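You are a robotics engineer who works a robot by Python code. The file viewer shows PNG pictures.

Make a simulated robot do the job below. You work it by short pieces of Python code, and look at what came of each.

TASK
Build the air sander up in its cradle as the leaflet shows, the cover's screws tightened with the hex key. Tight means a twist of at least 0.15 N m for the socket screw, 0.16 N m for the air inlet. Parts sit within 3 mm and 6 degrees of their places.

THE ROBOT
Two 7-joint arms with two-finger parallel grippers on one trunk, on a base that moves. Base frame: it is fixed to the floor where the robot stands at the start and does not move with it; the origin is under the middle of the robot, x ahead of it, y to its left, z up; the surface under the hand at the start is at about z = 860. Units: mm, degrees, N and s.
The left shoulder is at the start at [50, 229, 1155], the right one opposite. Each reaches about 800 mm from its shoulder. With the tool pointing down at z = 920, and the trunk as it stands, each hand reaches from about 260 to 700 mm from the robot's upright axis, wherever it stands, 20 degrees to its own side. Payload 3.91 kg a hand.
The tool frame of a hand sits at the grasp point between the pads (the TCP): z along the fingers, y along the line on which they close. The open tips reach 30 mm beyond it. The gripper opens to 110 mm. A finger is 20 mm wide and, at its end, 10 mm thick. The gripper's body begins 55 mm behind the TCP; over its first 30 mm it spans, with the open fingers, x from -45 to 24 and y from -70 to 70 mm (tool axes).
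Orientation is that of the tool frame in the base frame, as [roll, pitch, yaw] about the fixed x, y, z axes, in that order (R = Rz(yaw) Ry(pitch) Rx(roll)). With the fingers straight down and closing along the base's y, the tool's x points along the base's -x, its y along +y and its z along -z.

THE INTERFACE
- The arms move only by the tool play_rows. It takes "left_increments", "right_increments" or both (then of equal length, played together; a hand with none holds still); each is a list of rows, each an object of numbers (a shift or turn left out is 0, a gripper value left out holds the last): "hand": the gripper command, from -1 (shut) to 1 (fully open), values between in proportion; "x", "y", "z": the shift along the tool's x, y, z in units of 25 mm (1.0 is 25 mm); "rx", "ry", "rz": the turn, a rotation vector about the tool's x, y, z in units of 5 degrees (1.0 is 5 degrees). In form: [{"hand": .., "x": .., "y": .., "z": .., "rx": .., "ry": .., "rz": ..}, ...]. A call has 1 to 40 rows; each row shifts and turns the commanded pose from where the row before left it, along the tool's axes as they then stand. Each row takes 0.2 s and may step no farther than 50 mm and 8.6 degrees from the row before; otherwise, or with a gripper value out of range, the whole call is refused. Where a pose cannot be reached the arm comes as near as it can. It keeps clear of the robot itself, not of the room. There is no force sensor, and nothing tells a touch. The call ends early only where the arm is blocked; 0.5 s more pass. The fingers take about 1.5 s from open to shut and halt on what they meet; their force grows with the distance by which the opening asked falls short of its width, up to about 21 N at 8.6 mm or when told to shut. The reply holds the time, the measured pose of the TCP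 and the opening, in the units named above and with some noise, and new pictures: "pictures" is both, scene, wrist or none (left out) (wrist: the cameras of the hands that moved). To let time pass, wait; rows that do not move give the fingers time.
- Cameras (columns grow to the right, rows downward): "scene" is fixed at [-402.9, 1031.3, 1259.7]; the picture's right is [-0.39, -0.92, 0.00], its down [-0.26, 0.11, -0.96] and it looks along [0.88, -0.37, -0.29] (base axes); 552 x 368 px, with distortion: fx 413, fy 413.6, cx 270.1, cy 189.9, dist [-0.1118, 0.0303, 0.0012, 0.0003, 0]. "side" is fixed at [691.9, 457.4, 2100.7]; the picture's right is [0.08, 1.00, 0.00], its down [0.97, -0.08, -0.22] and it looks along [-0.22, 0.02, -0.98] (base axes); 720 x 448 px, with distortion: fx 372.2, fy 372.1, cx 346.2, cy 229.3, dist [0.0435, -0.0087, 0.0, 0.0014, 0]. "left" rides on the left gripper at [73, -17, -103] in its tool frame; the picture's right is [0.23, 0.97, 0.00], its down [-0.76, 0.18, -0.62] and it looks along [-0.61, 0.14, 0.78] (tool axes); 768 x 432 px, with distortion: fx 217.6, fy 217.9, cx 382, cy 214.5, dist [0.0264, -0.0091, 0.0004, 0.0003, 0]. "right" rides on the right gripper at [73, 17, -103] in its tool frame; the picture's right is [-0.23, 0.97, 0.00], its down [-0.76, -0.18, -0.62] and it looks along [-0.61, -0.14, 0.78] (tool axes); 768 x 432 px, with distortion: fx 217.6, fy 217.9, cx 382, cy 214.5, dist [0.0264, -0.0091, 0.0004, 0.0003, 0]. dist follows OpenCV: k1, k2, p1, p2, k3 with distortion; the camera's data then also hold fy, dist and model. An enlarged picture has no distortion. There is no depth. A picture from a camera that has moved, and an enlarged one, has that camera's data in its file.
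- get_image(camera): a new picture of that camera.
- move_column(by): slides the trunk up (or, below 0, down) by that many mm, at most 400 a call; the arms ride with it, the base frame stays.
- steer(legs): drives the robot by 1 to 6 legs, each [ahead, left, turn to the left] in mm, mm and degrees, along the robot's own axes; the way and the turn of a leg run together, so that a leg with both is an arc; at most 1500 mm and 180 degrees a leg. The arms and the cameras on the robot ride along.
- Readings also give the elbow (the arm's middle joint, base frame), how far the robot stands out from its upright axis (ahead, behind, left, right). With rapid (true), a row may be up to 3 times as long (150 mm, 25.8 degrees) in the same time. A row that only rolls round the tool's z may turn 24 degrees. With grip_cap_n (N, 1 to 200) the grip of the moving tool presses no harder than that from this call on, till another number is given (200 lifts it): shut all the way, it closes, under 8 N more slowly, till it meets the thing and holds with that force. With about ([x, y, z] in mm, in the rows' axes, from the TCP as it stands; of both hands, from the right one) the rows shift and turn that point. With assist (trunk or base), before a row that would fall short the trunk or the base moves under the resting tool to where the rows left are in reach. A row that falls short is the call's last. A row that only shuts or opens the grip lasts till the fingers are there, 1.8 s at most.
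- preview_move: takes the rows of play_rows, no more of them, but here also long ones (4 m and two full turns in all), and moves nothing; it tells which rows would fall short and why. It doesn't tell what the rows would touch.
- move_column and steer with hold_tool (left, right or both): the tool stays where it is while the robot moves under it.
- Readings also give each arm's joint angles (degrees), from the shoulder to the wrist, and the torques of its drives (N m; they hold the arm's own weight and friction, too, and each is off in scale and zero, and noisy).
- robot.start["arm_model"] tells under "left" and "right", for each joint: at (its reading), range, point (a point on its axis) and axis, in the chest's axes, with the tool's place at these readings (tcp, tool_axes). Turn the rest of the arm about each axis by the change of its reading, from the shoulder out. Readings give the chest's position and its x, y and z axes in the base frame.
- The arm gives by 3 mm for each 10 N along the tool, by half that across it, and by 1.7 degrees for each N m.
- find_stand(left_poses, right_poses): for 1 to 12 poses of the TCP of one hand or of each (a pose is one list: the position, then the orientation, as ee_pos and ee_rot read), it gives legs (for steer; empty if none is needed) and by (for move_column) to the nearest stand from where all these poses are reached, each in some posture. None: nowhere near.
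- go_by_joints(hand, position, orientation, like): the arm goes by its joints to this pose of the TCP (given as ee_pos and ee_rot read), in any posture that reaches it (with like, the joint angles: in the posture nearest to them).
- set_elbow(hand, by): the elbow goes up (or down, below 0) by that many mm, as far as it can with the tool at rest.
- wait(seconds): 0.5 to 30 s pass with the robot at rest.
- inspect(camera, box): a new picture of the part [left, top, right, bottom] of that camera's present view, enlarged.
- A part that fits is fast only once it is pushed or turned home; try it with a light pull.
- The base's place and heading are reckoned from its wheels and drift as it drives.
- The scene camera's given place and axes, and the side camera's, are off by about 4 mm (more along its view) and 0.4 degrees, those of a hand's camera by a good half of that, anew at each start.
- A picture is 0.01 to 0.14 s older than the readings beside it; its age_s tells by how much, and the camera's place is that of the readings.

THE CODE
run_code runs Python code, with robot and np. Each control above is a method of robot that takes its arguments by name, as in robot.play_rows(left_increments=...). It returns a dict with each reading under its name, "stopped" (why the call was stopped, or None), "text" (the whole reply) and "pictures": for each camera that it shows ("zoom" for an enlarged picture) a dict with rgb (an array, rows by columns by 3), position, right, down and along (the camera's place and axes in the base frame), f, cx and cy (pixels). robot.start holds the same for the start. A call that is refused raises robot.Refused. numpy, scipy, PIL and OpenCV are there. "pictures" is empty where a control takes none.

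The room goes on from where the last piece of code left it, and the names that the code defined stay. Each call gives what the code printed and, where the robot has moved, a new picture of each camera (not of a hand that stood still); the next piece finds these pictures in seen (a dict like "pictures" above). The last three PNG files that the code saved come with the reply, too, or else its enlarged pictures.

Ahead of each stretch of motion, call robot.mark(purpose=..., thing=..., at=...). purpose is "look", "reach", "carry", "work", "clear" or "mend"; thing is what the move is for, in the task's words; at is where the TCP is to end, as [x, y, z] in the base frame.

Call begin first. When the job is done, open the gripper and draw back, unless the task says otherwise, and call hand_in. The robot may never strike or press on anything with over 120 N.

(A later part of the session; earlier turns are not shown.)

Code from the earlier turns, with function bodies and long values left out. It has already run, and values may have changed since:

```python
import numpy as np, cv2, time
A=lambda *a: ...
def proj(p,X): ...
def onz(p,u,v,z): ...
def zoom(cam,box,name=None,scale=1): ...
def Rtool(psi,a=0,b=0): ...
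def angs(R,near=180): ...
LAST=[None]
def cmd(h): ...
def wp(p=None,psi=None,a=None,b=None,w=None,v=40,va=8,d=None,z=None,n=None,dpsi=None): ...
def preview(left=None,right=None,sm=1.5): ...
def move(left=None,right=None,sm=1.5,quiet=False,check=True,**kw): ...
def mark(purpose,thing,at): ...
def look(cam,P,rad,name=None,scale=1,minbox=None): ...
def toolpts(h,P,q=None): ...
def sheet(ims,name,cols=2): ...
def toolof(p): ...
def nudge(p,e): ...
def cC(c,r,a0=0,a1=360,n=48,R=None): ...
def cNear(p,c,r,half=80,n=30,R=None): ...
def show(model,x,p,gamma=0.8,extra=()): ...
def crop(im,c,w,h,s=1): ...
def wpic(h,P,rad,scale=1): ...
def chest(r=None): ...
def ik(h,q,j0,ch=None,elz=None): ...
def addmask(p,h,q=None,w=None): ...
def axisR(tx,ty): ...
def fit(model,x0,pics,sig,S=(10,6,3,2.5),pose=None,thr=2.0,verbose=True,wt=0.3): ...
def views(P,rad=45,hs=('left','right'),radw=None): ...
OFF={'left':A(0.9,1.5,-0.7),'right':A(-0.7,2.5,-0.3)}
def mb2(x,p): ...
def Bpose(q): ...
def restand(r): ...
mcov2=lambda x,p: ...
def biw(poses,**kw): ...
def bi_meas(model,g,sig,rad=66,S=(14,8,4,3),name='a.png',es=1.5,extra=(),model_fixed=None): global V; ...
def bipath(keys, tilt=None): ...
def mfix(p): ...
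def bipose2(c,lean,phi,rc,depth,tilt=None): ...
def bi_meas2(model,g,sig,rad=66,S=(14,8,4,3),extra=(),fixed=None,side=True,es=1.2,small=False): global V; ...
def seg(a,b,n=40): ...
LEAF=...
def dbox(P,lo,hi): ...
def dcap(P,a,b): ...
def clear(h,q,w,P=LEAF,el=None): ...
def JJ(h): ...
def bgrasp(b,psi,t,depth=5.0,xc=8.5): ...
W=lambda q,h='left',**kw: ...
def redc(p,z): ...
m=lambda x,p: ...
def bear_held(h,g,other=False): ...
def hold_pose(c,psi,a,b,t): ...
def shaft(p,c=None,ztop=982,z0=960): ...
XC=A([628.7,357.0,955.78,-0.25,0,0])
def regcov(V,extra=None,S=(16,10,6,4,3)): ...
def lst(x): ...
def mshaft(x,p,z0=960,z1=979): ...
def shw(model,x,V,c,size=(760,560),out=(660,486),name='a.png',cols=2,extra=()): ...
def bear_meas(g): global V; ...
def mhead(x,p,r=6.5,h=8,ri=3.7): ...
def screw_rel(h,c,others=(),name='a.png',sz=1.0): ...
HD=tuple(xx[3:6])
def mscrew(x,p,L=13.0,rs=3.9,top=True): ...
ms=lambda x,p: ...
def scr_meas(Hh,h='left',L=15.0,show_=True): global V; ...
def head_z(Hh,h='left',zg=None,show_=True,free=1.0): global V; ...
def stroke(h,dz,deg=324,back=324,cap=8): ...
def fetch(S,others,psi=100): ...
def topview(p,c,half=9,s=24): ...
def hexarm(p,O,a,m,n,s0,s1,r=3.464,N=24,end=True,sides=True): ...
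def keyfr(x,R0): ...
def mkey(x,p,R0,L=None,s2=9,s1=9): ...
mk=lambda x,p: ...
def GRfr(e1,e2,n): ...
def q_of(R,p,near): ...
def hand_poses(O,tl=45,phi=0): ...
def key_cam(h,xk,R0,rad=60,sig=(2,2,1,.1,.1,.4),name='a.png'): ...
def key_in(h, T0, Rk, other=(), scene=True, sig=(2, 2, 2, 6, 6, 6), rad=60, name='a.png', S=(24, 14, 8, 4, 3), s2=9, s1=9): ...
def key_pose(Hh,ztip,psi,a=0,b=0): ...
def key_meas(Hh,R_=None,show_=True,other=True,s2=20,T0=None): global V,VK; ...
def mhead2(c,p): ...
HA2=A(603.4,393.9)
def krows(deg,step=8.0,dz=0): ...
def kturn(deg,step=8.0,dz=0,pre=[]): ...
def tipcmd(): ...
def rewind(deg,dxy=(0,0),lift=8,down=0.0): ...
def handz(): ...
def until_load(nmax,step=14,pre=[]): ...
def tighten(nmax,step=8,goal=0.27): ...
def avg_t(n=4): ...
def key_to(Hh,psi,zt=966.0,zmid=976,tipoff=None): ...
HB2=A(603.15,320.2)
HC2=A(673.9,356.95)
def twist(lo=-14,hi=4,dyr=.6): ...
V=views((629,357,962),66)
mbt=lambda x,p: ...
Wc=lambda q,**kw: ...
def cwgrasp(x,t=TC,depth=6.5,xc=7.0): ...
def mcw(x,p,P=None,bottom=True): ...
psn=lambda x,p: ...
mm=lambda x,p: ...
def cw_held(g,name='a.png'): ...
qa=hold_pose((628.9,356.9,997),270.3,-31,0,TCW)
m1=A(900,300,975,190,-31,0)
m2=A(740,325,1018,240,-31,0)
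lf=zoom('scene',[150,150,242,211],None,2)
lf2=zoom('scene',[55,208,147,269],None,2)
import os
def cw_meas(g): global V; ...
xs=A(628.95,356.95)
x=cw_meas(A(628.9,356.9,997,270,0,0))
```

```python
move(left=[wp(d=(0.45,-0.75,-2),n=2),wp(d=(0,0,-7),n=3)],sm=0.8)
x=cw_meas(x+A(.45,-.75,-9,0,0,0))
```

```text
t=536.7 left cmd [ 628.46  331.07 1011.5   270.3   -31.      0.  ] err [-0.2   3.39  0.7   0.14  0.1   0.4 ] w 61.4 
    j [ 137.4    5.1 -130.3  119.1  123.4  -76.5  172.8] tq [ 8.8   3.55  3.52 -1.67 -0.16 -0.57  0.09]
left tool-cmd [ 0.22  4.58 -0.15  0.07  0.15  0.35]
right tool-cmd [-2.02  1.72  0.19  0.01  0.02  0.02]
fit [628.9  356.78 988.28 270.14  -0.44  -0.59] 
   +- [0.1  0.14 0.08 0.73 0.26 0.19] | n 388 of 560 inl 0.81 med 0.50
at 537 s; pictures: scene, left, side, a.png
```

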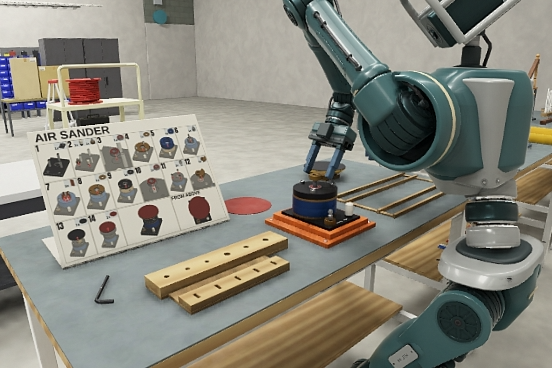

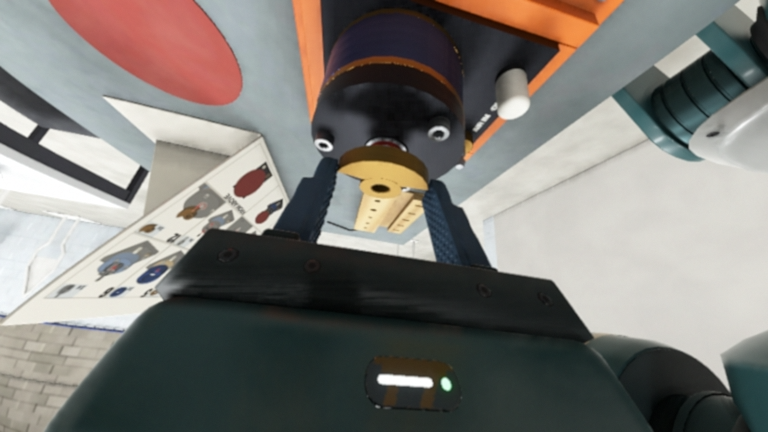

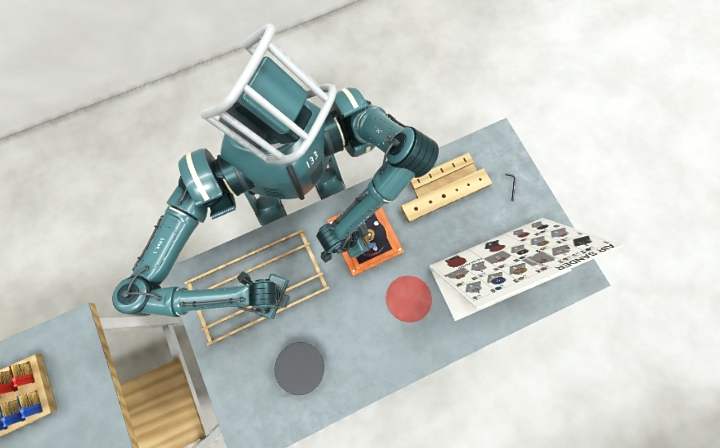

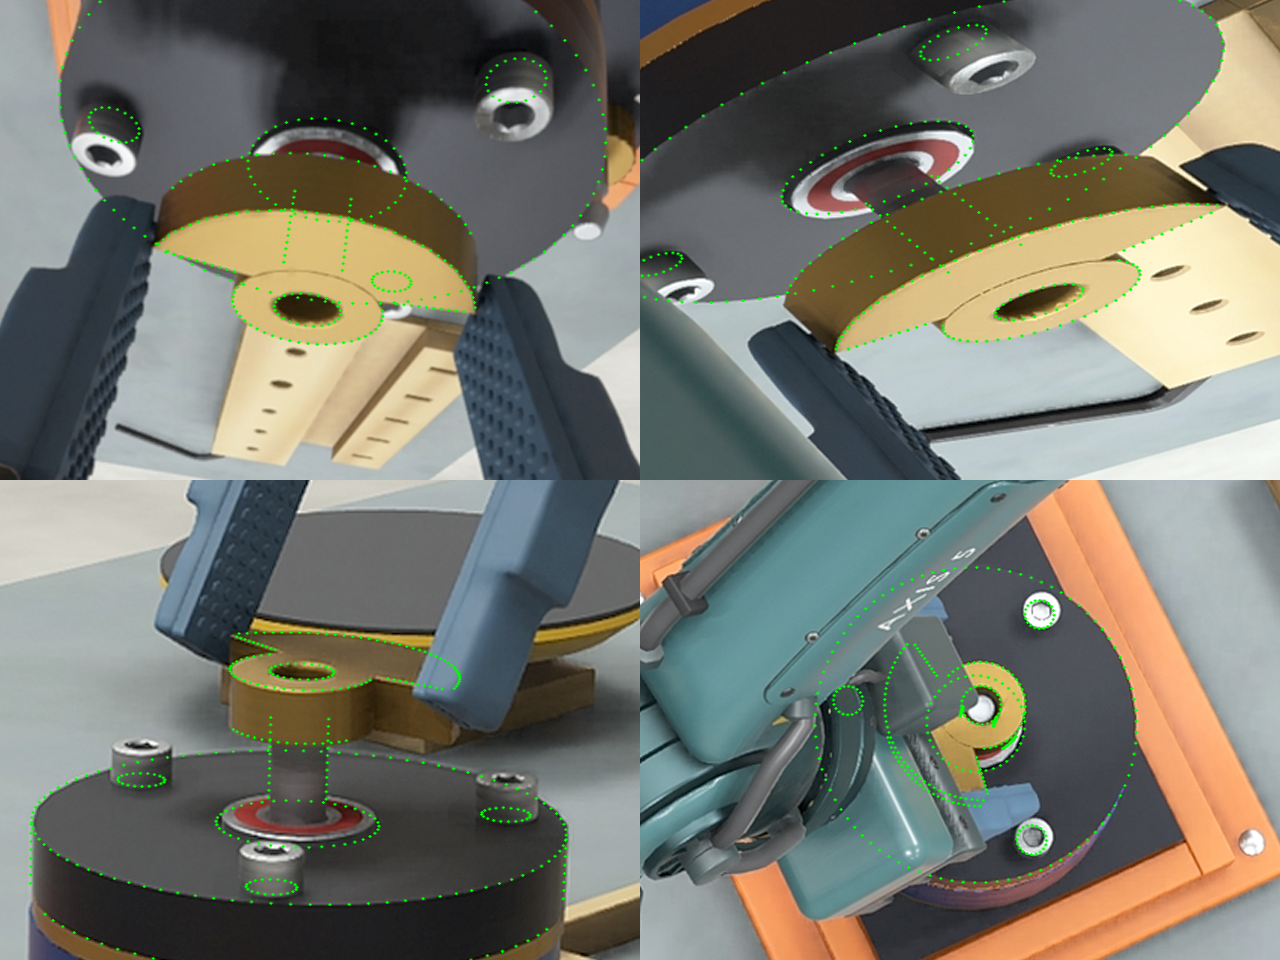

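```python
move(left=[wp(d=(0,0.15,-13),n=2),wp(d=(0,0,-7.2),n=3)],sm=0.8)
x=cw_meas(A(628.9,356.9,969.2,270,0,0))
```

```text
t=538.0 left cmd [628.46 331.22 991.3  270.3  -31.     0.  ] err [ 1.63  3.02  0.7   0.14 -0.1   0.4 ] w 61.4 
    j [ 137.4    1.5 -133.7  119.2  123.8  -71.6  172.8] tq [ 7.04  2.19  3.31 -1.35  0.1   0.15  0.15]
left tool-cmd [ 0.13  4.51  1.12  0.   -0.14  0.37]
right tool-cmd [-2.14  1.94  0.36  0.02  0.    0.03]
fit [628.88 357.12 969.3  269.63  -0.41  -0.84] 
   +- [0.12 0.19 0.11 0.83 0.38 0.3 ] | n 332 of 560 inl 0.65 med 0.68
at 538 s; pictures: scene, left, side, a.png
```

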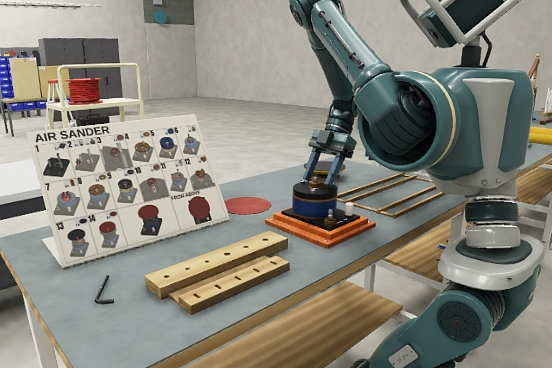

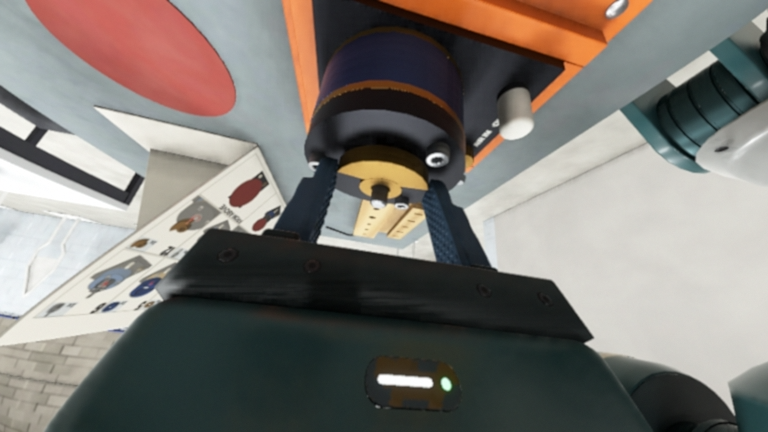

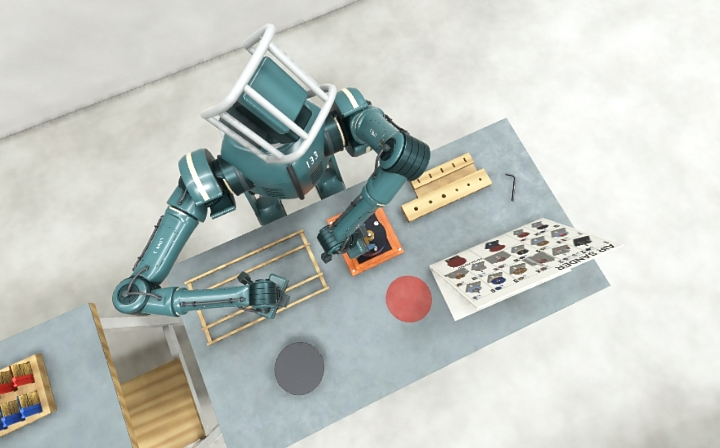

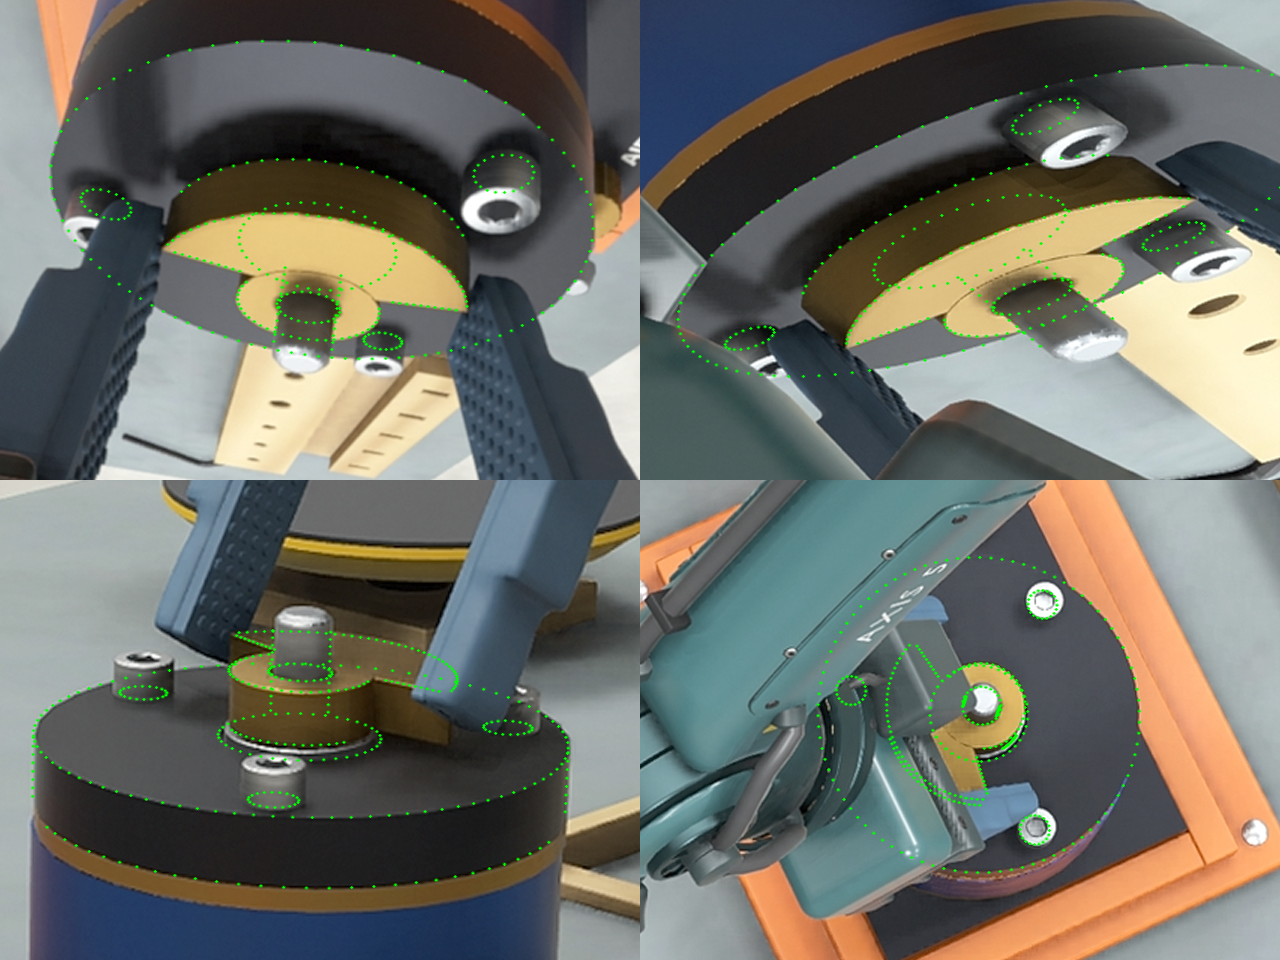

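```python
p1=look('scene',(895,-2,890),85,None,1.5); p2=look('side',(895,-2,900),90,None,1); p3=wpic('right',(895,-2,890),90,1); p4=look('scene',(855,398,859),80,None,1.5); p5=look('side',(855,398,859),85,None,1); p6=wpic('left',(855,398,859),85,1)
sheet([cv2.resize(p['rgb'],(640,420)) for p in (p1,p2,p3,p4,p5,p6)],'a.png',3)
```

```text
at 538 s; pictures: a.png
```

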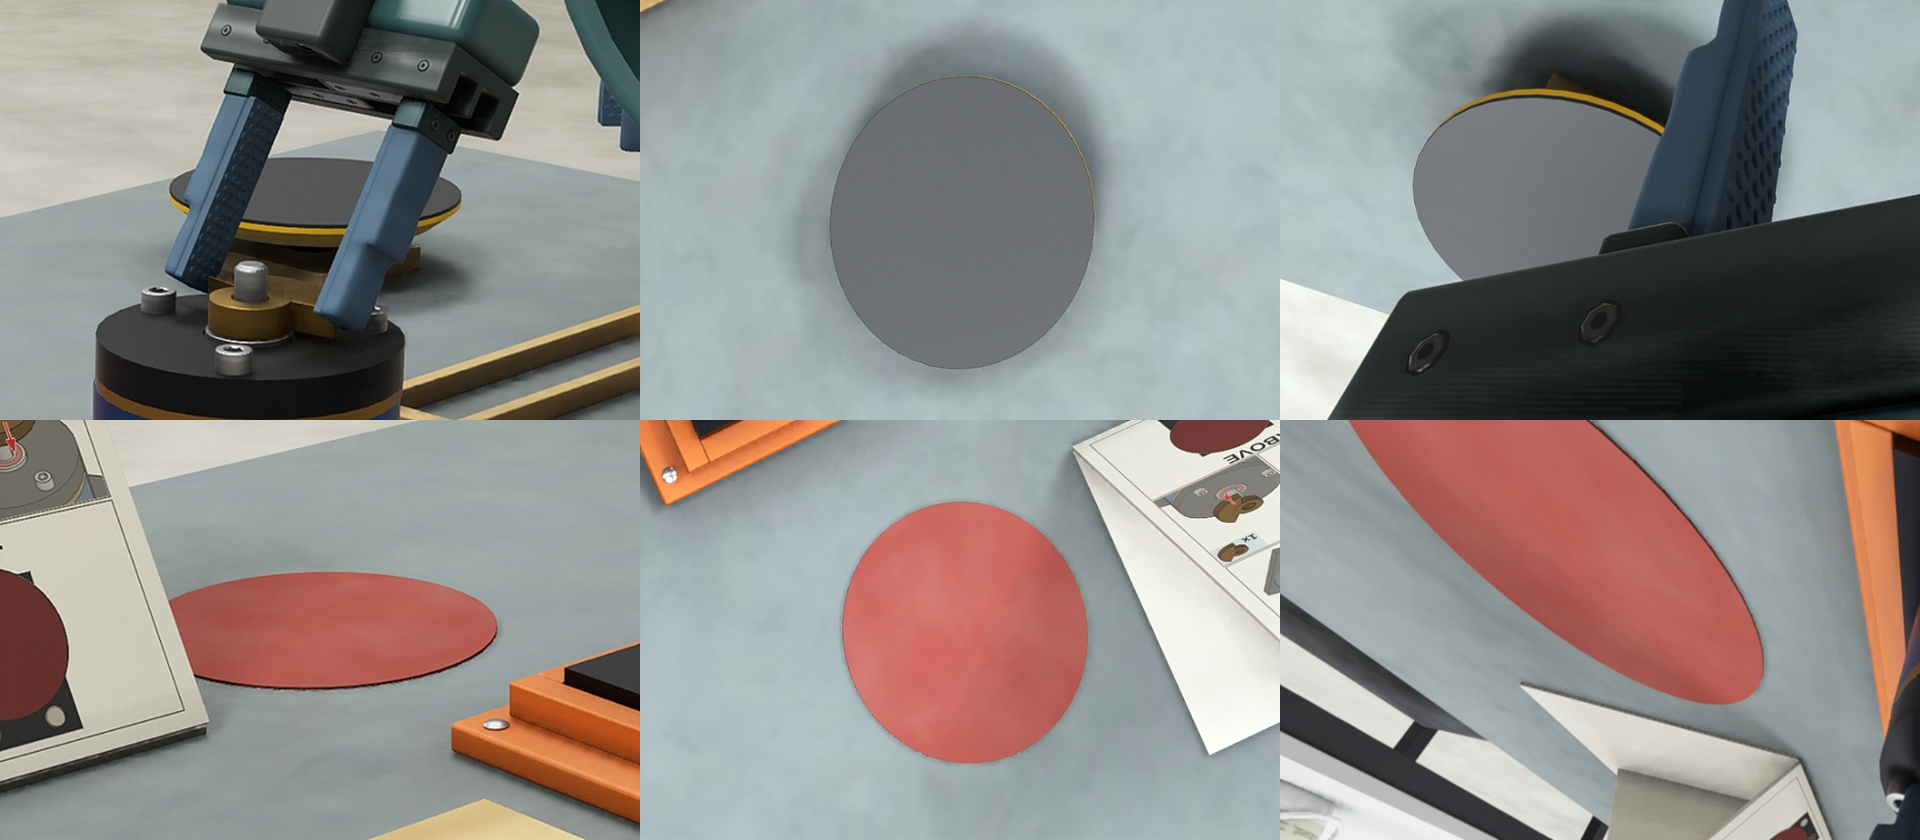

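```python
for p in (p1,p4): addmask(p,'left')
PADP=[74.5,75.0,1.8,5.2]
def mpad(x,p,P=None):
    r0,r1,d1,d2=PADP if P is None else P
    c=A(x[:3]); R=axisR(x[3],x[4]); ax=R[:,2]; o=[cC(c,r0,n=90,R=R)]
    if p['cam']!='side': o+=[cNear(p,c-ax*d1,r1,50,n=30,R=R),cNear(p,c-ax*d2,r1,50,n=30,R=R)]
    return o
g=onz(p2,962/640*720-720,222*450/420,905); print(g)
x=fit(lambda x,p:mpad(x[:5],p,x[5:]),np.r_[g,0,0,PADP],[p1,p2],[3,3,3,.3,.3,1,1,.7,1],S=(12,8,4,3)); PAD0=x[:5].copy(); PADP=list(x[5:])
def mdisc(x,p,r=75.0,th=1.0):
    c=A(x[:3]); R=axisR(x[3],x[4]); return [cC(c,r,n=120,R=R)]
g=onz(p5,(965-640)/640*720,(632-420)*450/420,860); print(g)
x=fit(lambda x,p:mdisc(x[:5],p,x[5]),np.r_[g,0,0,75],[p4,p5],[3,3,1,.05,.05,1],S=(10,6,4,3)); DISC0=x[:5].copy(); DR=x[5]
p7=wpic('left',(790,365,859.5),14,1.5); p8=look('scene',(810,456,859),10,None,2)
sheet([cv2.resize(show(mpad,PAD0,p1),(828,558)),crop(p7['rgb'],proj(p7,(790,362,859.5)),560,558),crop(p8['rgb'],proj(p8,(810,456,859)),400,558)],'a.png',3)
```

```text
[899.87  -1.86 905.  ]
fit [899.15  -2.31 901.43   0.07   0.01  75.06  74.91   1.76   4.96] 
   +- [0.25 0.26 0.31 0.23 0.22 0.17 0.95 0.46 0.52] | n 149 of 240 inl 0.93 med 0.18
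[856.97 398.04 860.  ]
fit [856.02 397.98 860.54   0.01  -0.01  74.96] 
   +- [0.22 0.21 0.16 0.05 0.05 0.15] | n 215 of 240 inl 0.98 med 0.17
at 538 s; pictures: none, as the robot has not moved
```

```python
sheet([cv2.resize(show(mpad,PAD0,p1),(620,418)),crop(p7['rgb'],proj(p7,(790,362,859.5)),620,418),crop(p8['rgb'],proj(p8,(810,456,859)),620,418)],'a.png',3)
```

```text
at 538 s; pictures: a.png
```

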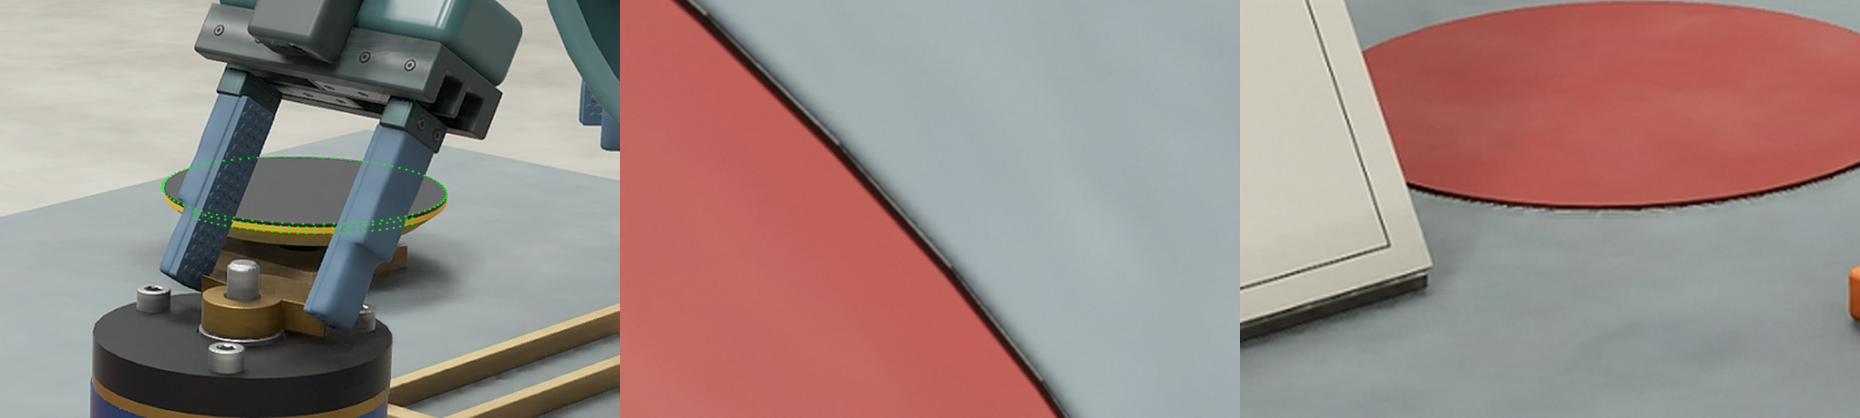

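```python
OFF['left']=A(0.3,4.0,0.3); OFF['right']=A(-2.0,1.9,0.6)
def bipose3(c,lean,phi,over,depth,tl,tr,w=50,r=75.0,dc=5.0):
    Ro=axisR(*lean); out={}; x0=np.sqrt(r*r-(w/2)**2)
    for h,ps,t in (('left',phi,tl),('right',phi+180,tr)):
        rc=x0-(depth-(dc if t>0 else 0))*np.tan(np.radians(t))-over
        R=Ro@Rtool(ps,-t,0); k=A(c[:3])+Ro@A(rc*np.cos(np.radians(ps)),rc*np.sin(np.radians(ps)),-depth)
        out[h]=np.r_[k-R@A(-10,0,30)-OFF[h],angs(R,ps)]
    return out
ch=chest(); SH={'left':ch[1]+ch[0]@A(50,229,0),'right':ch[1]+ch[0]@A(50,-229,0)}; print(SH)
for phi in (115,120,125,130):
  for tl,tr in ((8,0),(10,0),(12,0),(10,-3)):
    o=[]
    for over in (-6,8):
        Pp=bipose3(PAD0,(0,0),phi,over,14,tl,tr)
        o+=[round(np.linalg.norm(Pp[h][:3]-190*Rtool(*Pp[h][3:])[:,2]-SH[h])) for h in Pp]
    print(phi,tl,tr,o)
```

```text
{'left': array([ 354.01,  440.4 , 1155.58]), 'right': array([ 355.04,  -17.6 , 1155.63])}
115 8 0 [604, 588, 616, 581]
115 10 0 [598, 588, 610, 581]
115 12 0 [592, 588, 604, 581]
115 10 -3 [598, 583, 610, 576]
120 8 0 [600, 595, 612, 587]
120 10 0 [593, 595, 606, 587]
120 12 0 [587, 595, 600, 587]
120 10 -3 [593, 588, 606, 581]
125 8 0 [596, 601, 609, 592]
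125 10 0 [589, 601, 603, 592]
125 12 0 [583, 601, 596, 592]
125 10 -3 [589, 594, 603, 585]
130 8 0 [593, 606, 607, 596]
130 10 0 [586, 606, 600, 596]
130 12 0 [580, 606, 593, 596]
130 10 -3 [586, 599, 600, 589]
at 538 s; pictures: none, as the robot has not moved
```

```python
LEAF=np.vstack([LEAF,seg((792,500,861),(983,500,861)),seg((792,500,865),(983,500,865))])
def hook(c,psi=254,t=30,rad=73,z=859.0):
    R=Rtool(psi,-t,0); k=A(c[0]-rad*np.cos(np.radians(psi)),c[1]-rad*np.sin(np.radians(psi)),z); return np.r_[k-R@A(10,0,30),psi,-t,0]
qh=hook(DISC0,z=867); qg=hook(DISC0); print(qg,clear('left',qg,60),clear('left',qh,60))
m0=cmd('left')+np.r_[OFF['left'],0,0,0]+A(0,-6,27,0,0,0); m1=A(720,355,1020,264,-31,0); m2=A(835,420,945,256,-30,0)
pl=[m0,m1,m2,qh]
for a_,b_ in zip(pl,pl[1:]): print([min(clear('left',a_+(b_-a_)*s,64).values()) for s in np.linspace(0,1,6)])
pv=preview(left=[W(m0),W(m1),W(m2),W(qh),W(qg),W(hook((820,275)))])
print(ik('left',qg,A(85,15,-80,80,70,-100,130)))
```

```text
[874.39 462.06 889.98 254.   -30.     0.  ] {'fing': 25, 'body': 18, 'cam': 96, 'wrist': 36} {'fing': 22, 'body': 19, 'cam': 97, 'wrist': 37}
[223, 208, 194, 180, 166, 153]
[153, 129, 108, 90, 72, 52]
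[52, 40, 29, 20, 19, 19]
14 rows: every row is in reach
(array([ 80.14,  28.66, -92.83,  74.72,  57.94, -96.22, 121.44]), np.float64(2.1128025202414745e-05), array([ 630.98,  572.13, 1106.38]))
at 538 s; pictures: scene, side
```

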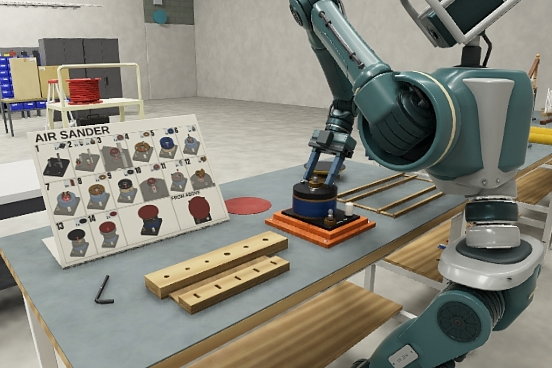

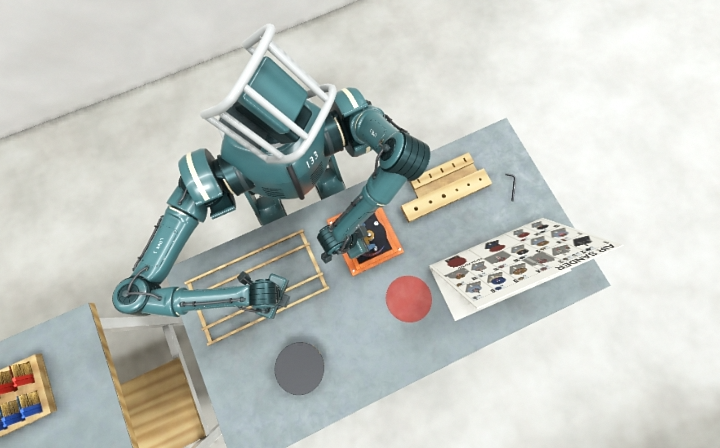

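```python
mark('clear','counterweight',m0[:3])
move(left=[wp(d=(0,0,0.8),w=71,n=1),wp(w=71,n=2),W(m0,w=71,n=3)],sm=0.6,quiet=True)
mark('reach','sanding disc',qh[:3])
move(left=[W(m1,w=64),W(m2,w=60,v=32),W(qh,w=60,v=18)])
print(LAST[0]['left_elbow'])
S_=look('scene',(629,350,965),66,None,2); D_=look('side',(629,350,965),66,None,1.5)
xcw=fit(mcw,A(628.9,356.9,969.2,270,0,0),[S_,D_],[2,2,2,3,3,3],S=(10,6,4,3))
def disc_cam(h,xd,rad=95):
    P=wpic(h,xd[:3],rad,1.5); P['cam0']=P['position'].copy()
    e=fit(lambda x,p:mdisc(xd,p),np.zeros(6),[P],[2,2,2,.15,.15,.1],S=(24,14,8,4,3),pose=lambda x,p:nudge(p,x)); Q=nudge(P,e); q=toolof(Q)
    print(h,'tool-cmd',q-cmd(h)); return Q,q
Q,q=disc_cam('left',DISC0); w=LAST[0]['left_width']; K=toolpts('left',[(10,-w/2,30),(10,w/2,30)],q); print(K,np.linalg.norm(K[:,:2]-DISC0[:2],axis=1))
sheet([cv2.resize(show(mdisc,DISC0,Q),(800,453)),crop(show(mcw,xcw,S_),proj(S_,xcw[:3]),600,453)],'a.png',2)
```

```text
t=543.8 left cmd [874.09 458.06 897.68 254.   -30.     0.  ] err [3.07 2.69 2.22 0.14 0.   0.  ] w 60.6 
    j [  99.2   22.8 -124.4   74.6   81.6  -79.9  127.4] tq [13.83 -0.3   5.39 -1.24 -0.44 -0.2   0.03]
[420.2, 738.1, 1191.2]
fit [628.87 357.02 969.75 269.76  -0.13   0.18] 
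   +- [0.15 0.13 0.13 0.67 0.44 0.36] | n 273 of 284 inl 0.78 med 0.47
fit [-1.8   1.9   0.25  0.04  0.03  0.  ] 
   +- [0.47 0.75 0.32 0.15 0.15 0.1 ] | n 69 of 120 inl 1.00 med 0.13
left tool-cmd [ 0.32  4.39 -0.26  0.06  0.06 -0.01]
[[905.27 460.19 866.43]
 [847.   476.83 866.44]] [79.35 79.36]
at 544 s; pictures: scene, left, side, a.png
```

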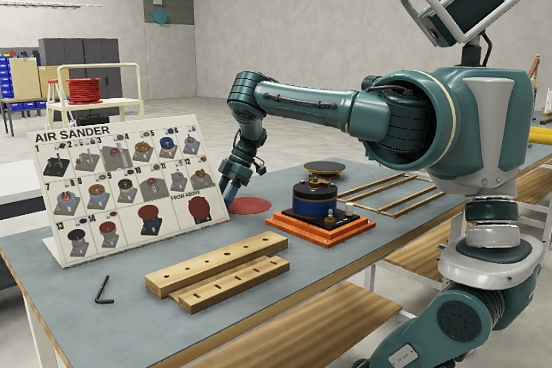

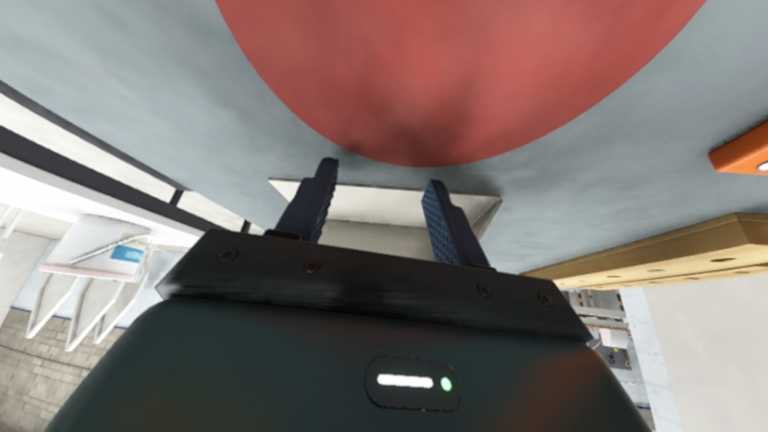

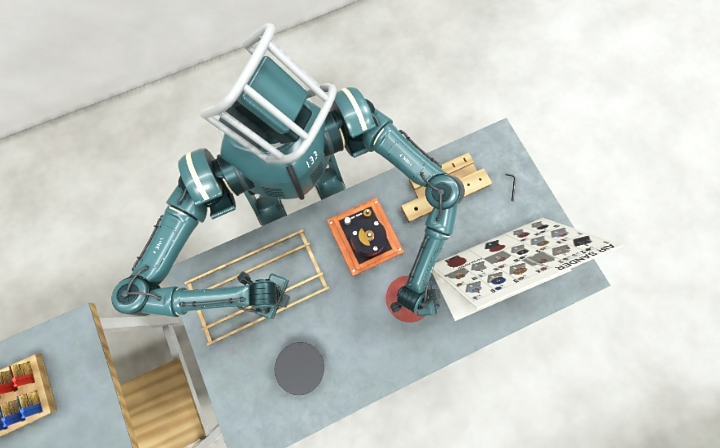

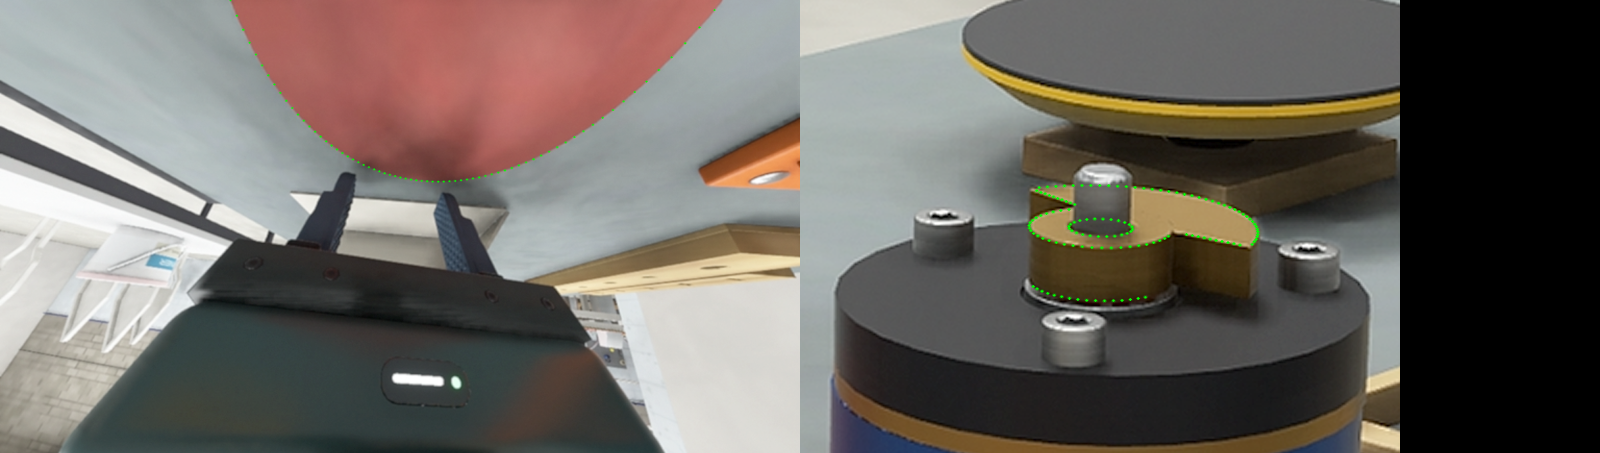

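```python
dv=A(np.cos(np.radians(254)),np.sin(np.radians(254)),0)
mark('carry','sanding disc',hook((820,275))[:3])
move(left=[wp(d=A(0,0,-8.5)+dv*1.0,n=3),wp(d=dv*24,n=4)],sm=0.6)
def disc_side(g,scene=True):
    ps=[look('side',g[:3],95,None,1)]+([look('scene',g[:3],85,None,1.5)] if scene else [])
    for p in ps:
        for h in('left','right'): addmask(p,h)
    x=fit(mdisc,g,ps,[6,6,.2,.1,.1],S=(20,12,6,4,3)); return x,ps
xd,ps=disc_side(DISC0+np.r_[dv*20,0,0]); print('moved',xd[:2]-DISC0[:2])
Q,q=disc_cam('left',xd); w=LAST[0]['left_width']; K=toolpts('left',[(10,-w/2,30),(10,w/2,30)],q); print(K,np.linalg.norm(K[:,:2]-xd[:2],axis=1))
z1=wpic('left',K[0],12,1); z2=wpic('left',K[1],12,1)
sheet([z1['rgb'],z2['rgb']],'a.png',2)
```

```text
t=545.6 left cmd [867.2  434.03 889.18 254.   -30.     0.  ] err [ 0.53  3.33  1.72  0.04 -0.1   0.  ] w 60.6 
    j [  98.    20.3 -123.5   75.2   81.4  -81.1  130.5] tq [12.73 -0.64  5.08 -0.4  -0.07  0.04  0.13]
fit [849.62 378.17 860.56   0.03  -0.01] 
   +- [0.26 0.27 0.14 0.09 0.09] | n 152 of 240 inl 0.91 med 0.24
moved [ -6.4  -19.82]
fit [-2.94  0.86 -0.17  0.01  0.05  0.01] 
   +- [0.44 0.68 0.27 0.15 0.15 0.1 ] | n 67 of 120 inl 1.00 med 0.14
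left tool-cmd [-0.26  4.38  1.44 -0.16  0.02 -0.15]
[[897.75 436.11 859.58]
 [839.52 452.9  859.71]] [75.32 75.41]
at 546 s; pictures: scene, left, side, a.png
```

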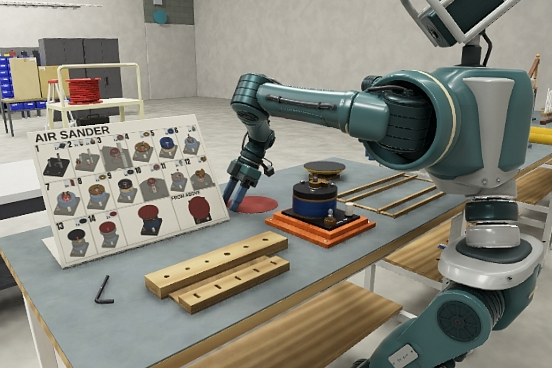

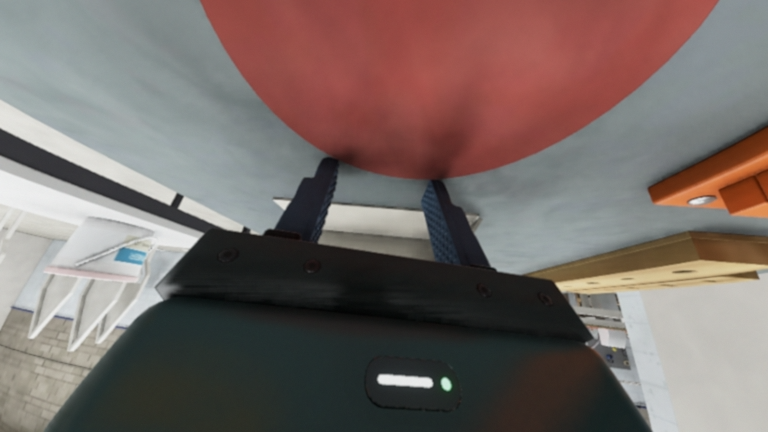

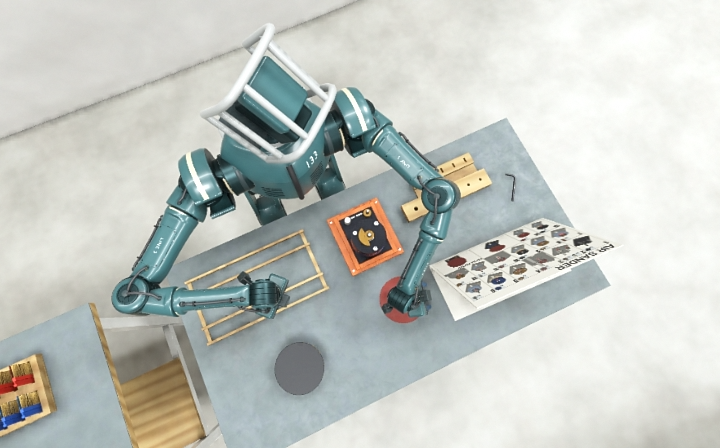

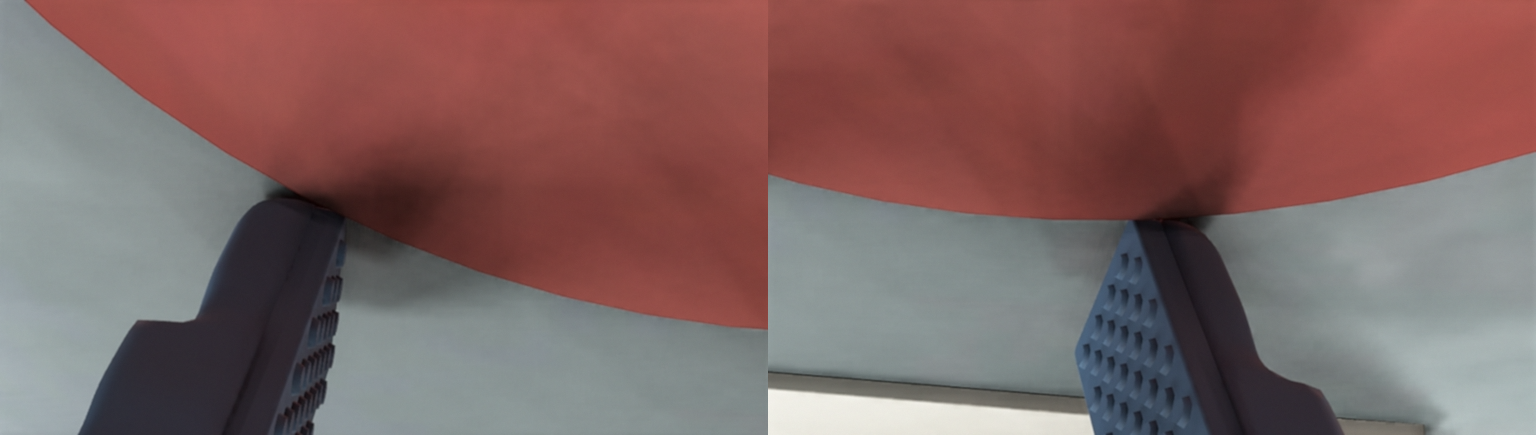

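```python
move(left=[wp(d=dv*107+A(0,0,0.3),v=14)],sm=1.5)
PHI=108
Pp=bipose3(PAD0+A(0,90,42,0,0),(0,0),PHI,-10,14,4,4); print(Pp)
mark('reach','pad',Pp['left'][:3]-A(0,90,42))
c0=cmd('left')
Lp=[wp(d=A(0,0,14)-dv*3,n=2),Wc(A(850,290,950,215,-22,0),w=50,va=8.4),Wc(Pp['left'],w=50,va=8.4)]
Rp=[wp(n=2),Wc(A(800,-20,985,255,-2,0),w=50,va=5,v=20),Wc(Pp['right'],w=50,va=5,v=20)]
pv=preview(left=Lp,right=Rp)
```

```text
t=548.1 left cmd [837.71 331.17 889.48 254.   -30.     0.  ] err [ 0.04  2.13  2.62  0.04 -0.1   0.  ] w 60.5 
    j [  96.9    7.9 -121.    74.3   85.2  -86.   140.2] tq [12.14  0.22  5.57  0.31  0.13  0.19  0.13]
{'left': array([870.38, 171.33, 958.36, 108.  ,  -4.  ,   0.  ]), 'right': array([929.63,  -1.85, 958.06, 288.  ,  -4.  ,   0.  ])}
22 rows: every row is in reach
at 548 s; pictures: scene, left, side
```

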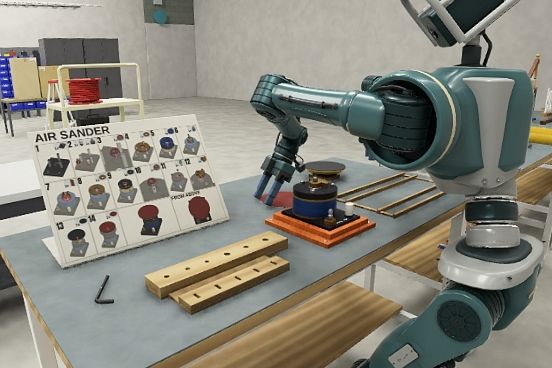

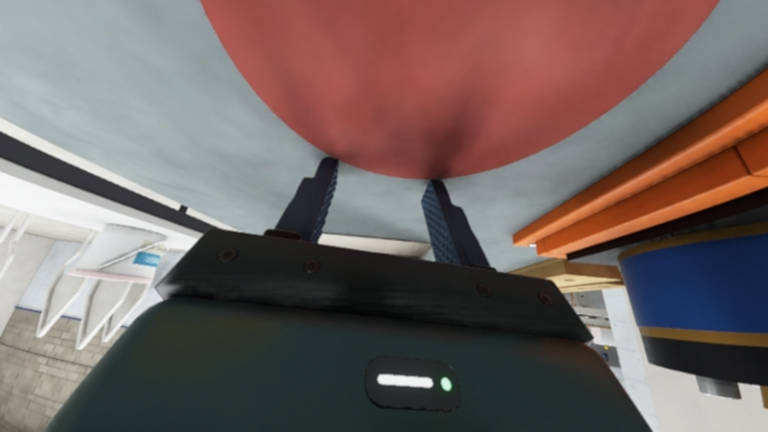

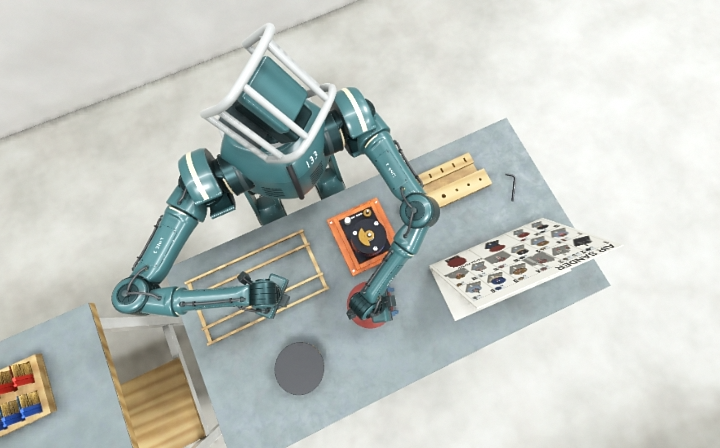

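```python
move(left=Lp,right=Rp)
r=robot.steer(legs=[[0,-90,0]]); restand(r); print(r['text'][:300])
xd,ps=disc_side(A(820,275,860.5,0,0)); DISC1=xd.copy()
def pad_cam(h,xp,rad=100,S=(24,14,8,4,3),sig=3):
    P=wpic(h,xp[:3],rad,1.5); P['cam0']=P['position'].copy()
    e=fit(lambda x,p:mpad(xp,p),np.zeros(6),[P],[sig,sig,1.5,.15,.15,.1],S=S,pose=lambda x,p:nudge(p,x)); Q=nudge(P,e); q=toolof(Q)
    print(h,'tool-cmd',q-cmd(h)); return Q,q
QQ={h:pad_cam(h,PAD0,S=(40,24,14,8,4,3)) for h in('left','right')}
sheet([cv2.resize(show(mpad,PAD0,QQ[h][0]),(800,453)) for h in QQ],'a.png',2)
```

```text
t=553.0 left cmd [870.38 171.33 958.36 108.    -4.     0.  ] err [ 0.21  1.89 -0.26 -0.36  0.1   0.  ] w 50.5 
    j [ 92.7  -3.4 -99.1  48.   99.7 -81.4 -21.8] tq [14.29  0.28  5.39 -0.26  0.07 -0.07  0.04]
t=553.0 right cmd [929.63  -1.85 958.06 288.    -4.     0.  ] err [-2.87  0.58  0.44  0.04 -0.3  -0.5 ] w 49.8 
    j [ 88.3  22.1 -88.8  45.   92.7 -89.4 -85.1] tq [24.88  1.67  5.77  0.78  0.03  0.29  0.26]
t 554.7 None chest [ 304.92  120.26 1160.9 ] heading 0.110862744842598 
 [871.25  79.96 958.7  107.74  -3.9   -0.  ] [928.63 -94.42 959.7  287.94  -4.1   -0.3 ]
time: 554.7
left_ee_pos: [789.5, 371.9, 958.7]
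left_ee_rot: [180.0, 3.9, 127.2]
left_width: 50.5
left_joint angles: [92.7, -3.4, -99.1, 48.1, 99.7, -81.3, -21.6]
left_joint torques: [14.6, 1.11, 5.25, 0.14, -0.02, 0.0, 0.06]
left_elbow: [515.9, 523.4, 1170.4]
right_ee_pos: [901.7, 226.6, 959.7]
righ
fit [819.87 274.51 860.42   0.03  -0.01] 
   +- [0.26 0.24 0.14 0.09 0.09] | n 174 of 240 inl 0.86 med 0.27
fit [-1.95  2.45 -0.53  0.02  0.02 -0.  ] 
   +- [0.64 0.93 1.27 0.15 0.15 0.1 ] | n 43 of 150 inl 0.98 med 0.52
left tool-cmd [-1.31  4.69 -0.88 -0.03 -0.05  0.05]
fit [-0.7   1.27  0.14  0.01  0.01  0.  ] 
   +- [0.85 1.06 1.43 0.15 0.15 0.1 ] | n 39 of 150 inl 0.97 med 0.48
right tool-cmd [-1.53  2.74 -1.32  0.03 -0.18 -0.02]
at 555 s; pictures: scene, right, left, side, a.png
```

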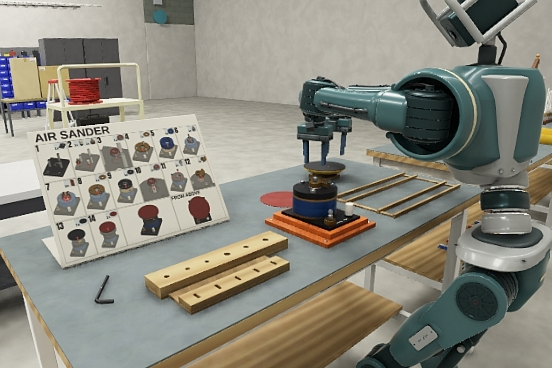

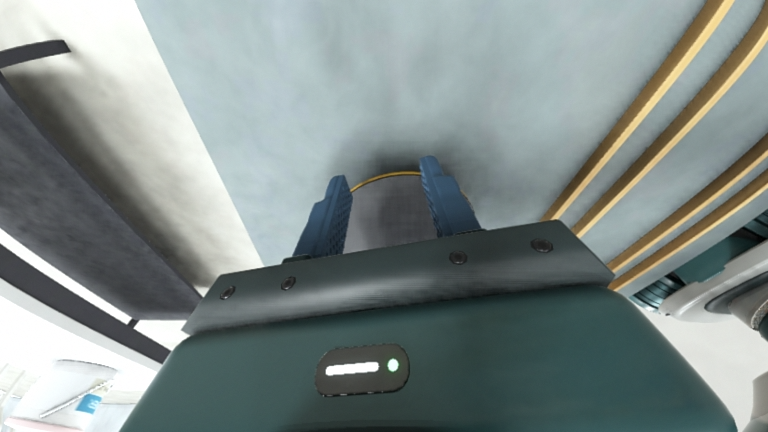

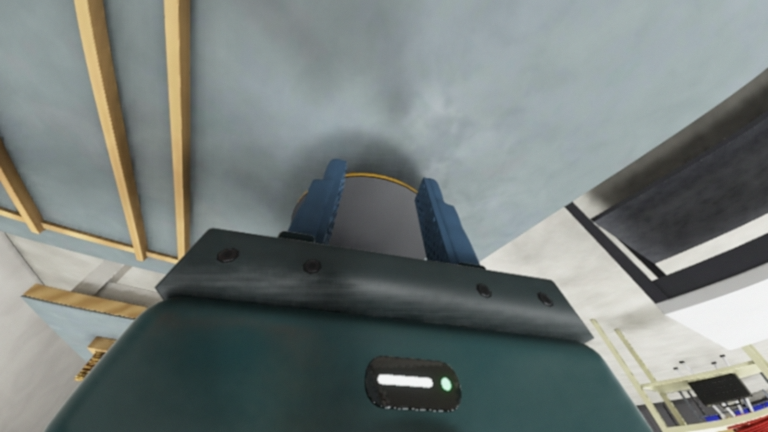

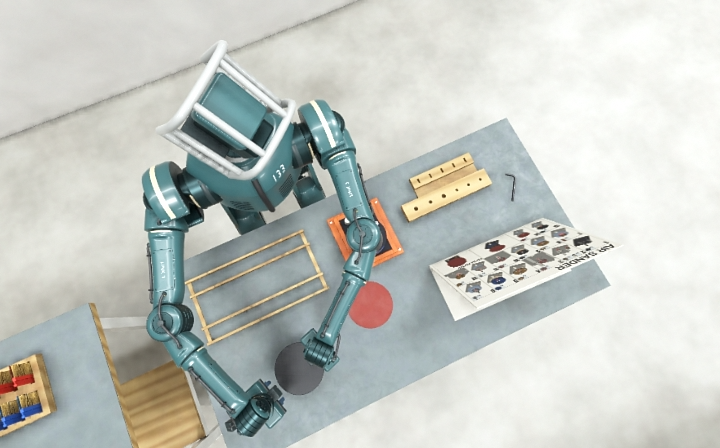

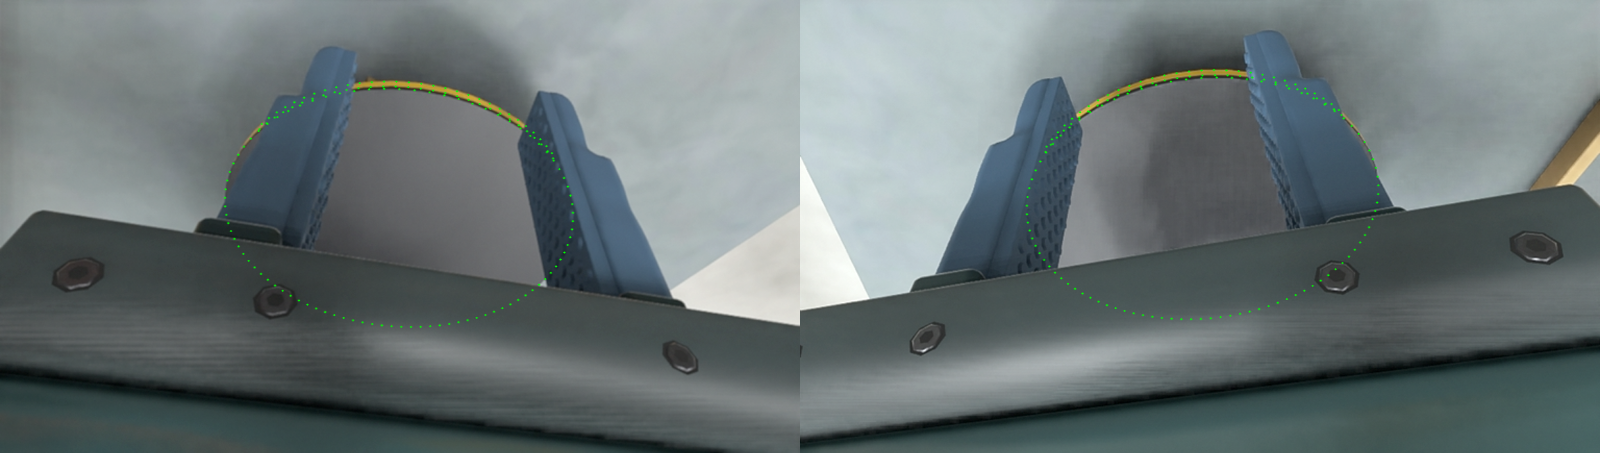

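```python
OFF['left']=A(-1.2,4.3,-0.7); OFF['right']=A(-1.4,2.6,-1.0)
PD=lambda c,lean=(0,0),phi=PHI,over=8,depth=14: bipose3(c,lean,phi,over,depth,4,4)
move(**biw([(PD(PAD0+A(0,0,20,0,0),over=-6),2),(PD(PAD0,over=-3),3)]),sm=1.0)
def pad_meas(g,sig=(2,2,2,1,1),extra=None,show_=True):
    global V
    V=views(g[:3],90); V['side']=look('side',g[:3],100,None,1.5)
    for h in('left','right'): addmask(V['side'],h)
    x=fit(mpad,g,[V['scene'],V['side']],sig,S=(14,8,4,3))
    for h in('left','right'):
        p=V[h]; p['cam0']=p['position'].copy(); e0=np.r_[(cmd(h)[:3]+OFF[h]-toolof(p)[:3])*0.0,0,0,0]
        e=fit(lambda e,p:mpad(x,p),e0,[p],[3,3,1.5,.1,.1,.1],S=(24,14,8,4,3),pose=lambda e,p:nudge(p,e),verbose=False); V[h]=nudge(p,e); q=toolof(V[h]); w=LAST[0][h+'_width']
        K=toolpts(h,[(-10,-w/2,30),(-10,w/2,30)],q); print(h,'-cmd',q-cmd(h),'corner r',np.linalg.norm(K[:,:2]-x[:2],axis=1),'depth',x[2]-K[:,2])
    if show_: sheet([cv2.resize(show(lambda _,p:mpad(x,p)+(extra(x,p) if extra else []),0,V[k]),(800,520),interpolation=cv2.INTER_AREA) for k in('scene','side')],'a.png',2)
    return x
x=pad_meas(PAD0)
```

```text
t=556.3 left cmd [874.04  74.37 917.36 108.    -4.     0.  ] err [-2.    0.01 -0.26 -0.26  0.1  -0.  ] w 50.5 
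    j [ 88.1  -5.9 -99.9  43.7  97.2 -78.4 -23.3] tq [14.45  0.39  4.93  0.38 -0.03  0.02  0.06]
t=556.3 right cmd [926.86 -85.89 917.66 288.    -4.     0.  ] err [-1.25 -0.25 -1.66 -0.06 -0.2  -0.3 ] w 49.8 
    j [ 84.1  21.2 -88.7  44.9  90.9 -85.5 -84.4] tq [24.23  1.41  6.    0.99  0.09  0.21  0.2 ]
fit [899.27  -2.48 901.4   -0.02  -0.07] 
   +- [0.2  0.3  0.19 0.17 0.16] | n 149 of 240 inl 0.94 med 0.21
left -cmd [-0.99  2.88 -1.6  -0.3   0.22  0.06] corner r [76.53 76.02] depth [14.89 14.94]
right -cmd [-1.29  1.59 -0.6  -0.01 -0.12 -0.32] corner r [77.77 78.06] depth [13.68 13.4 ]
at 556 s; pictures: scene, right, left, side, a.png
```

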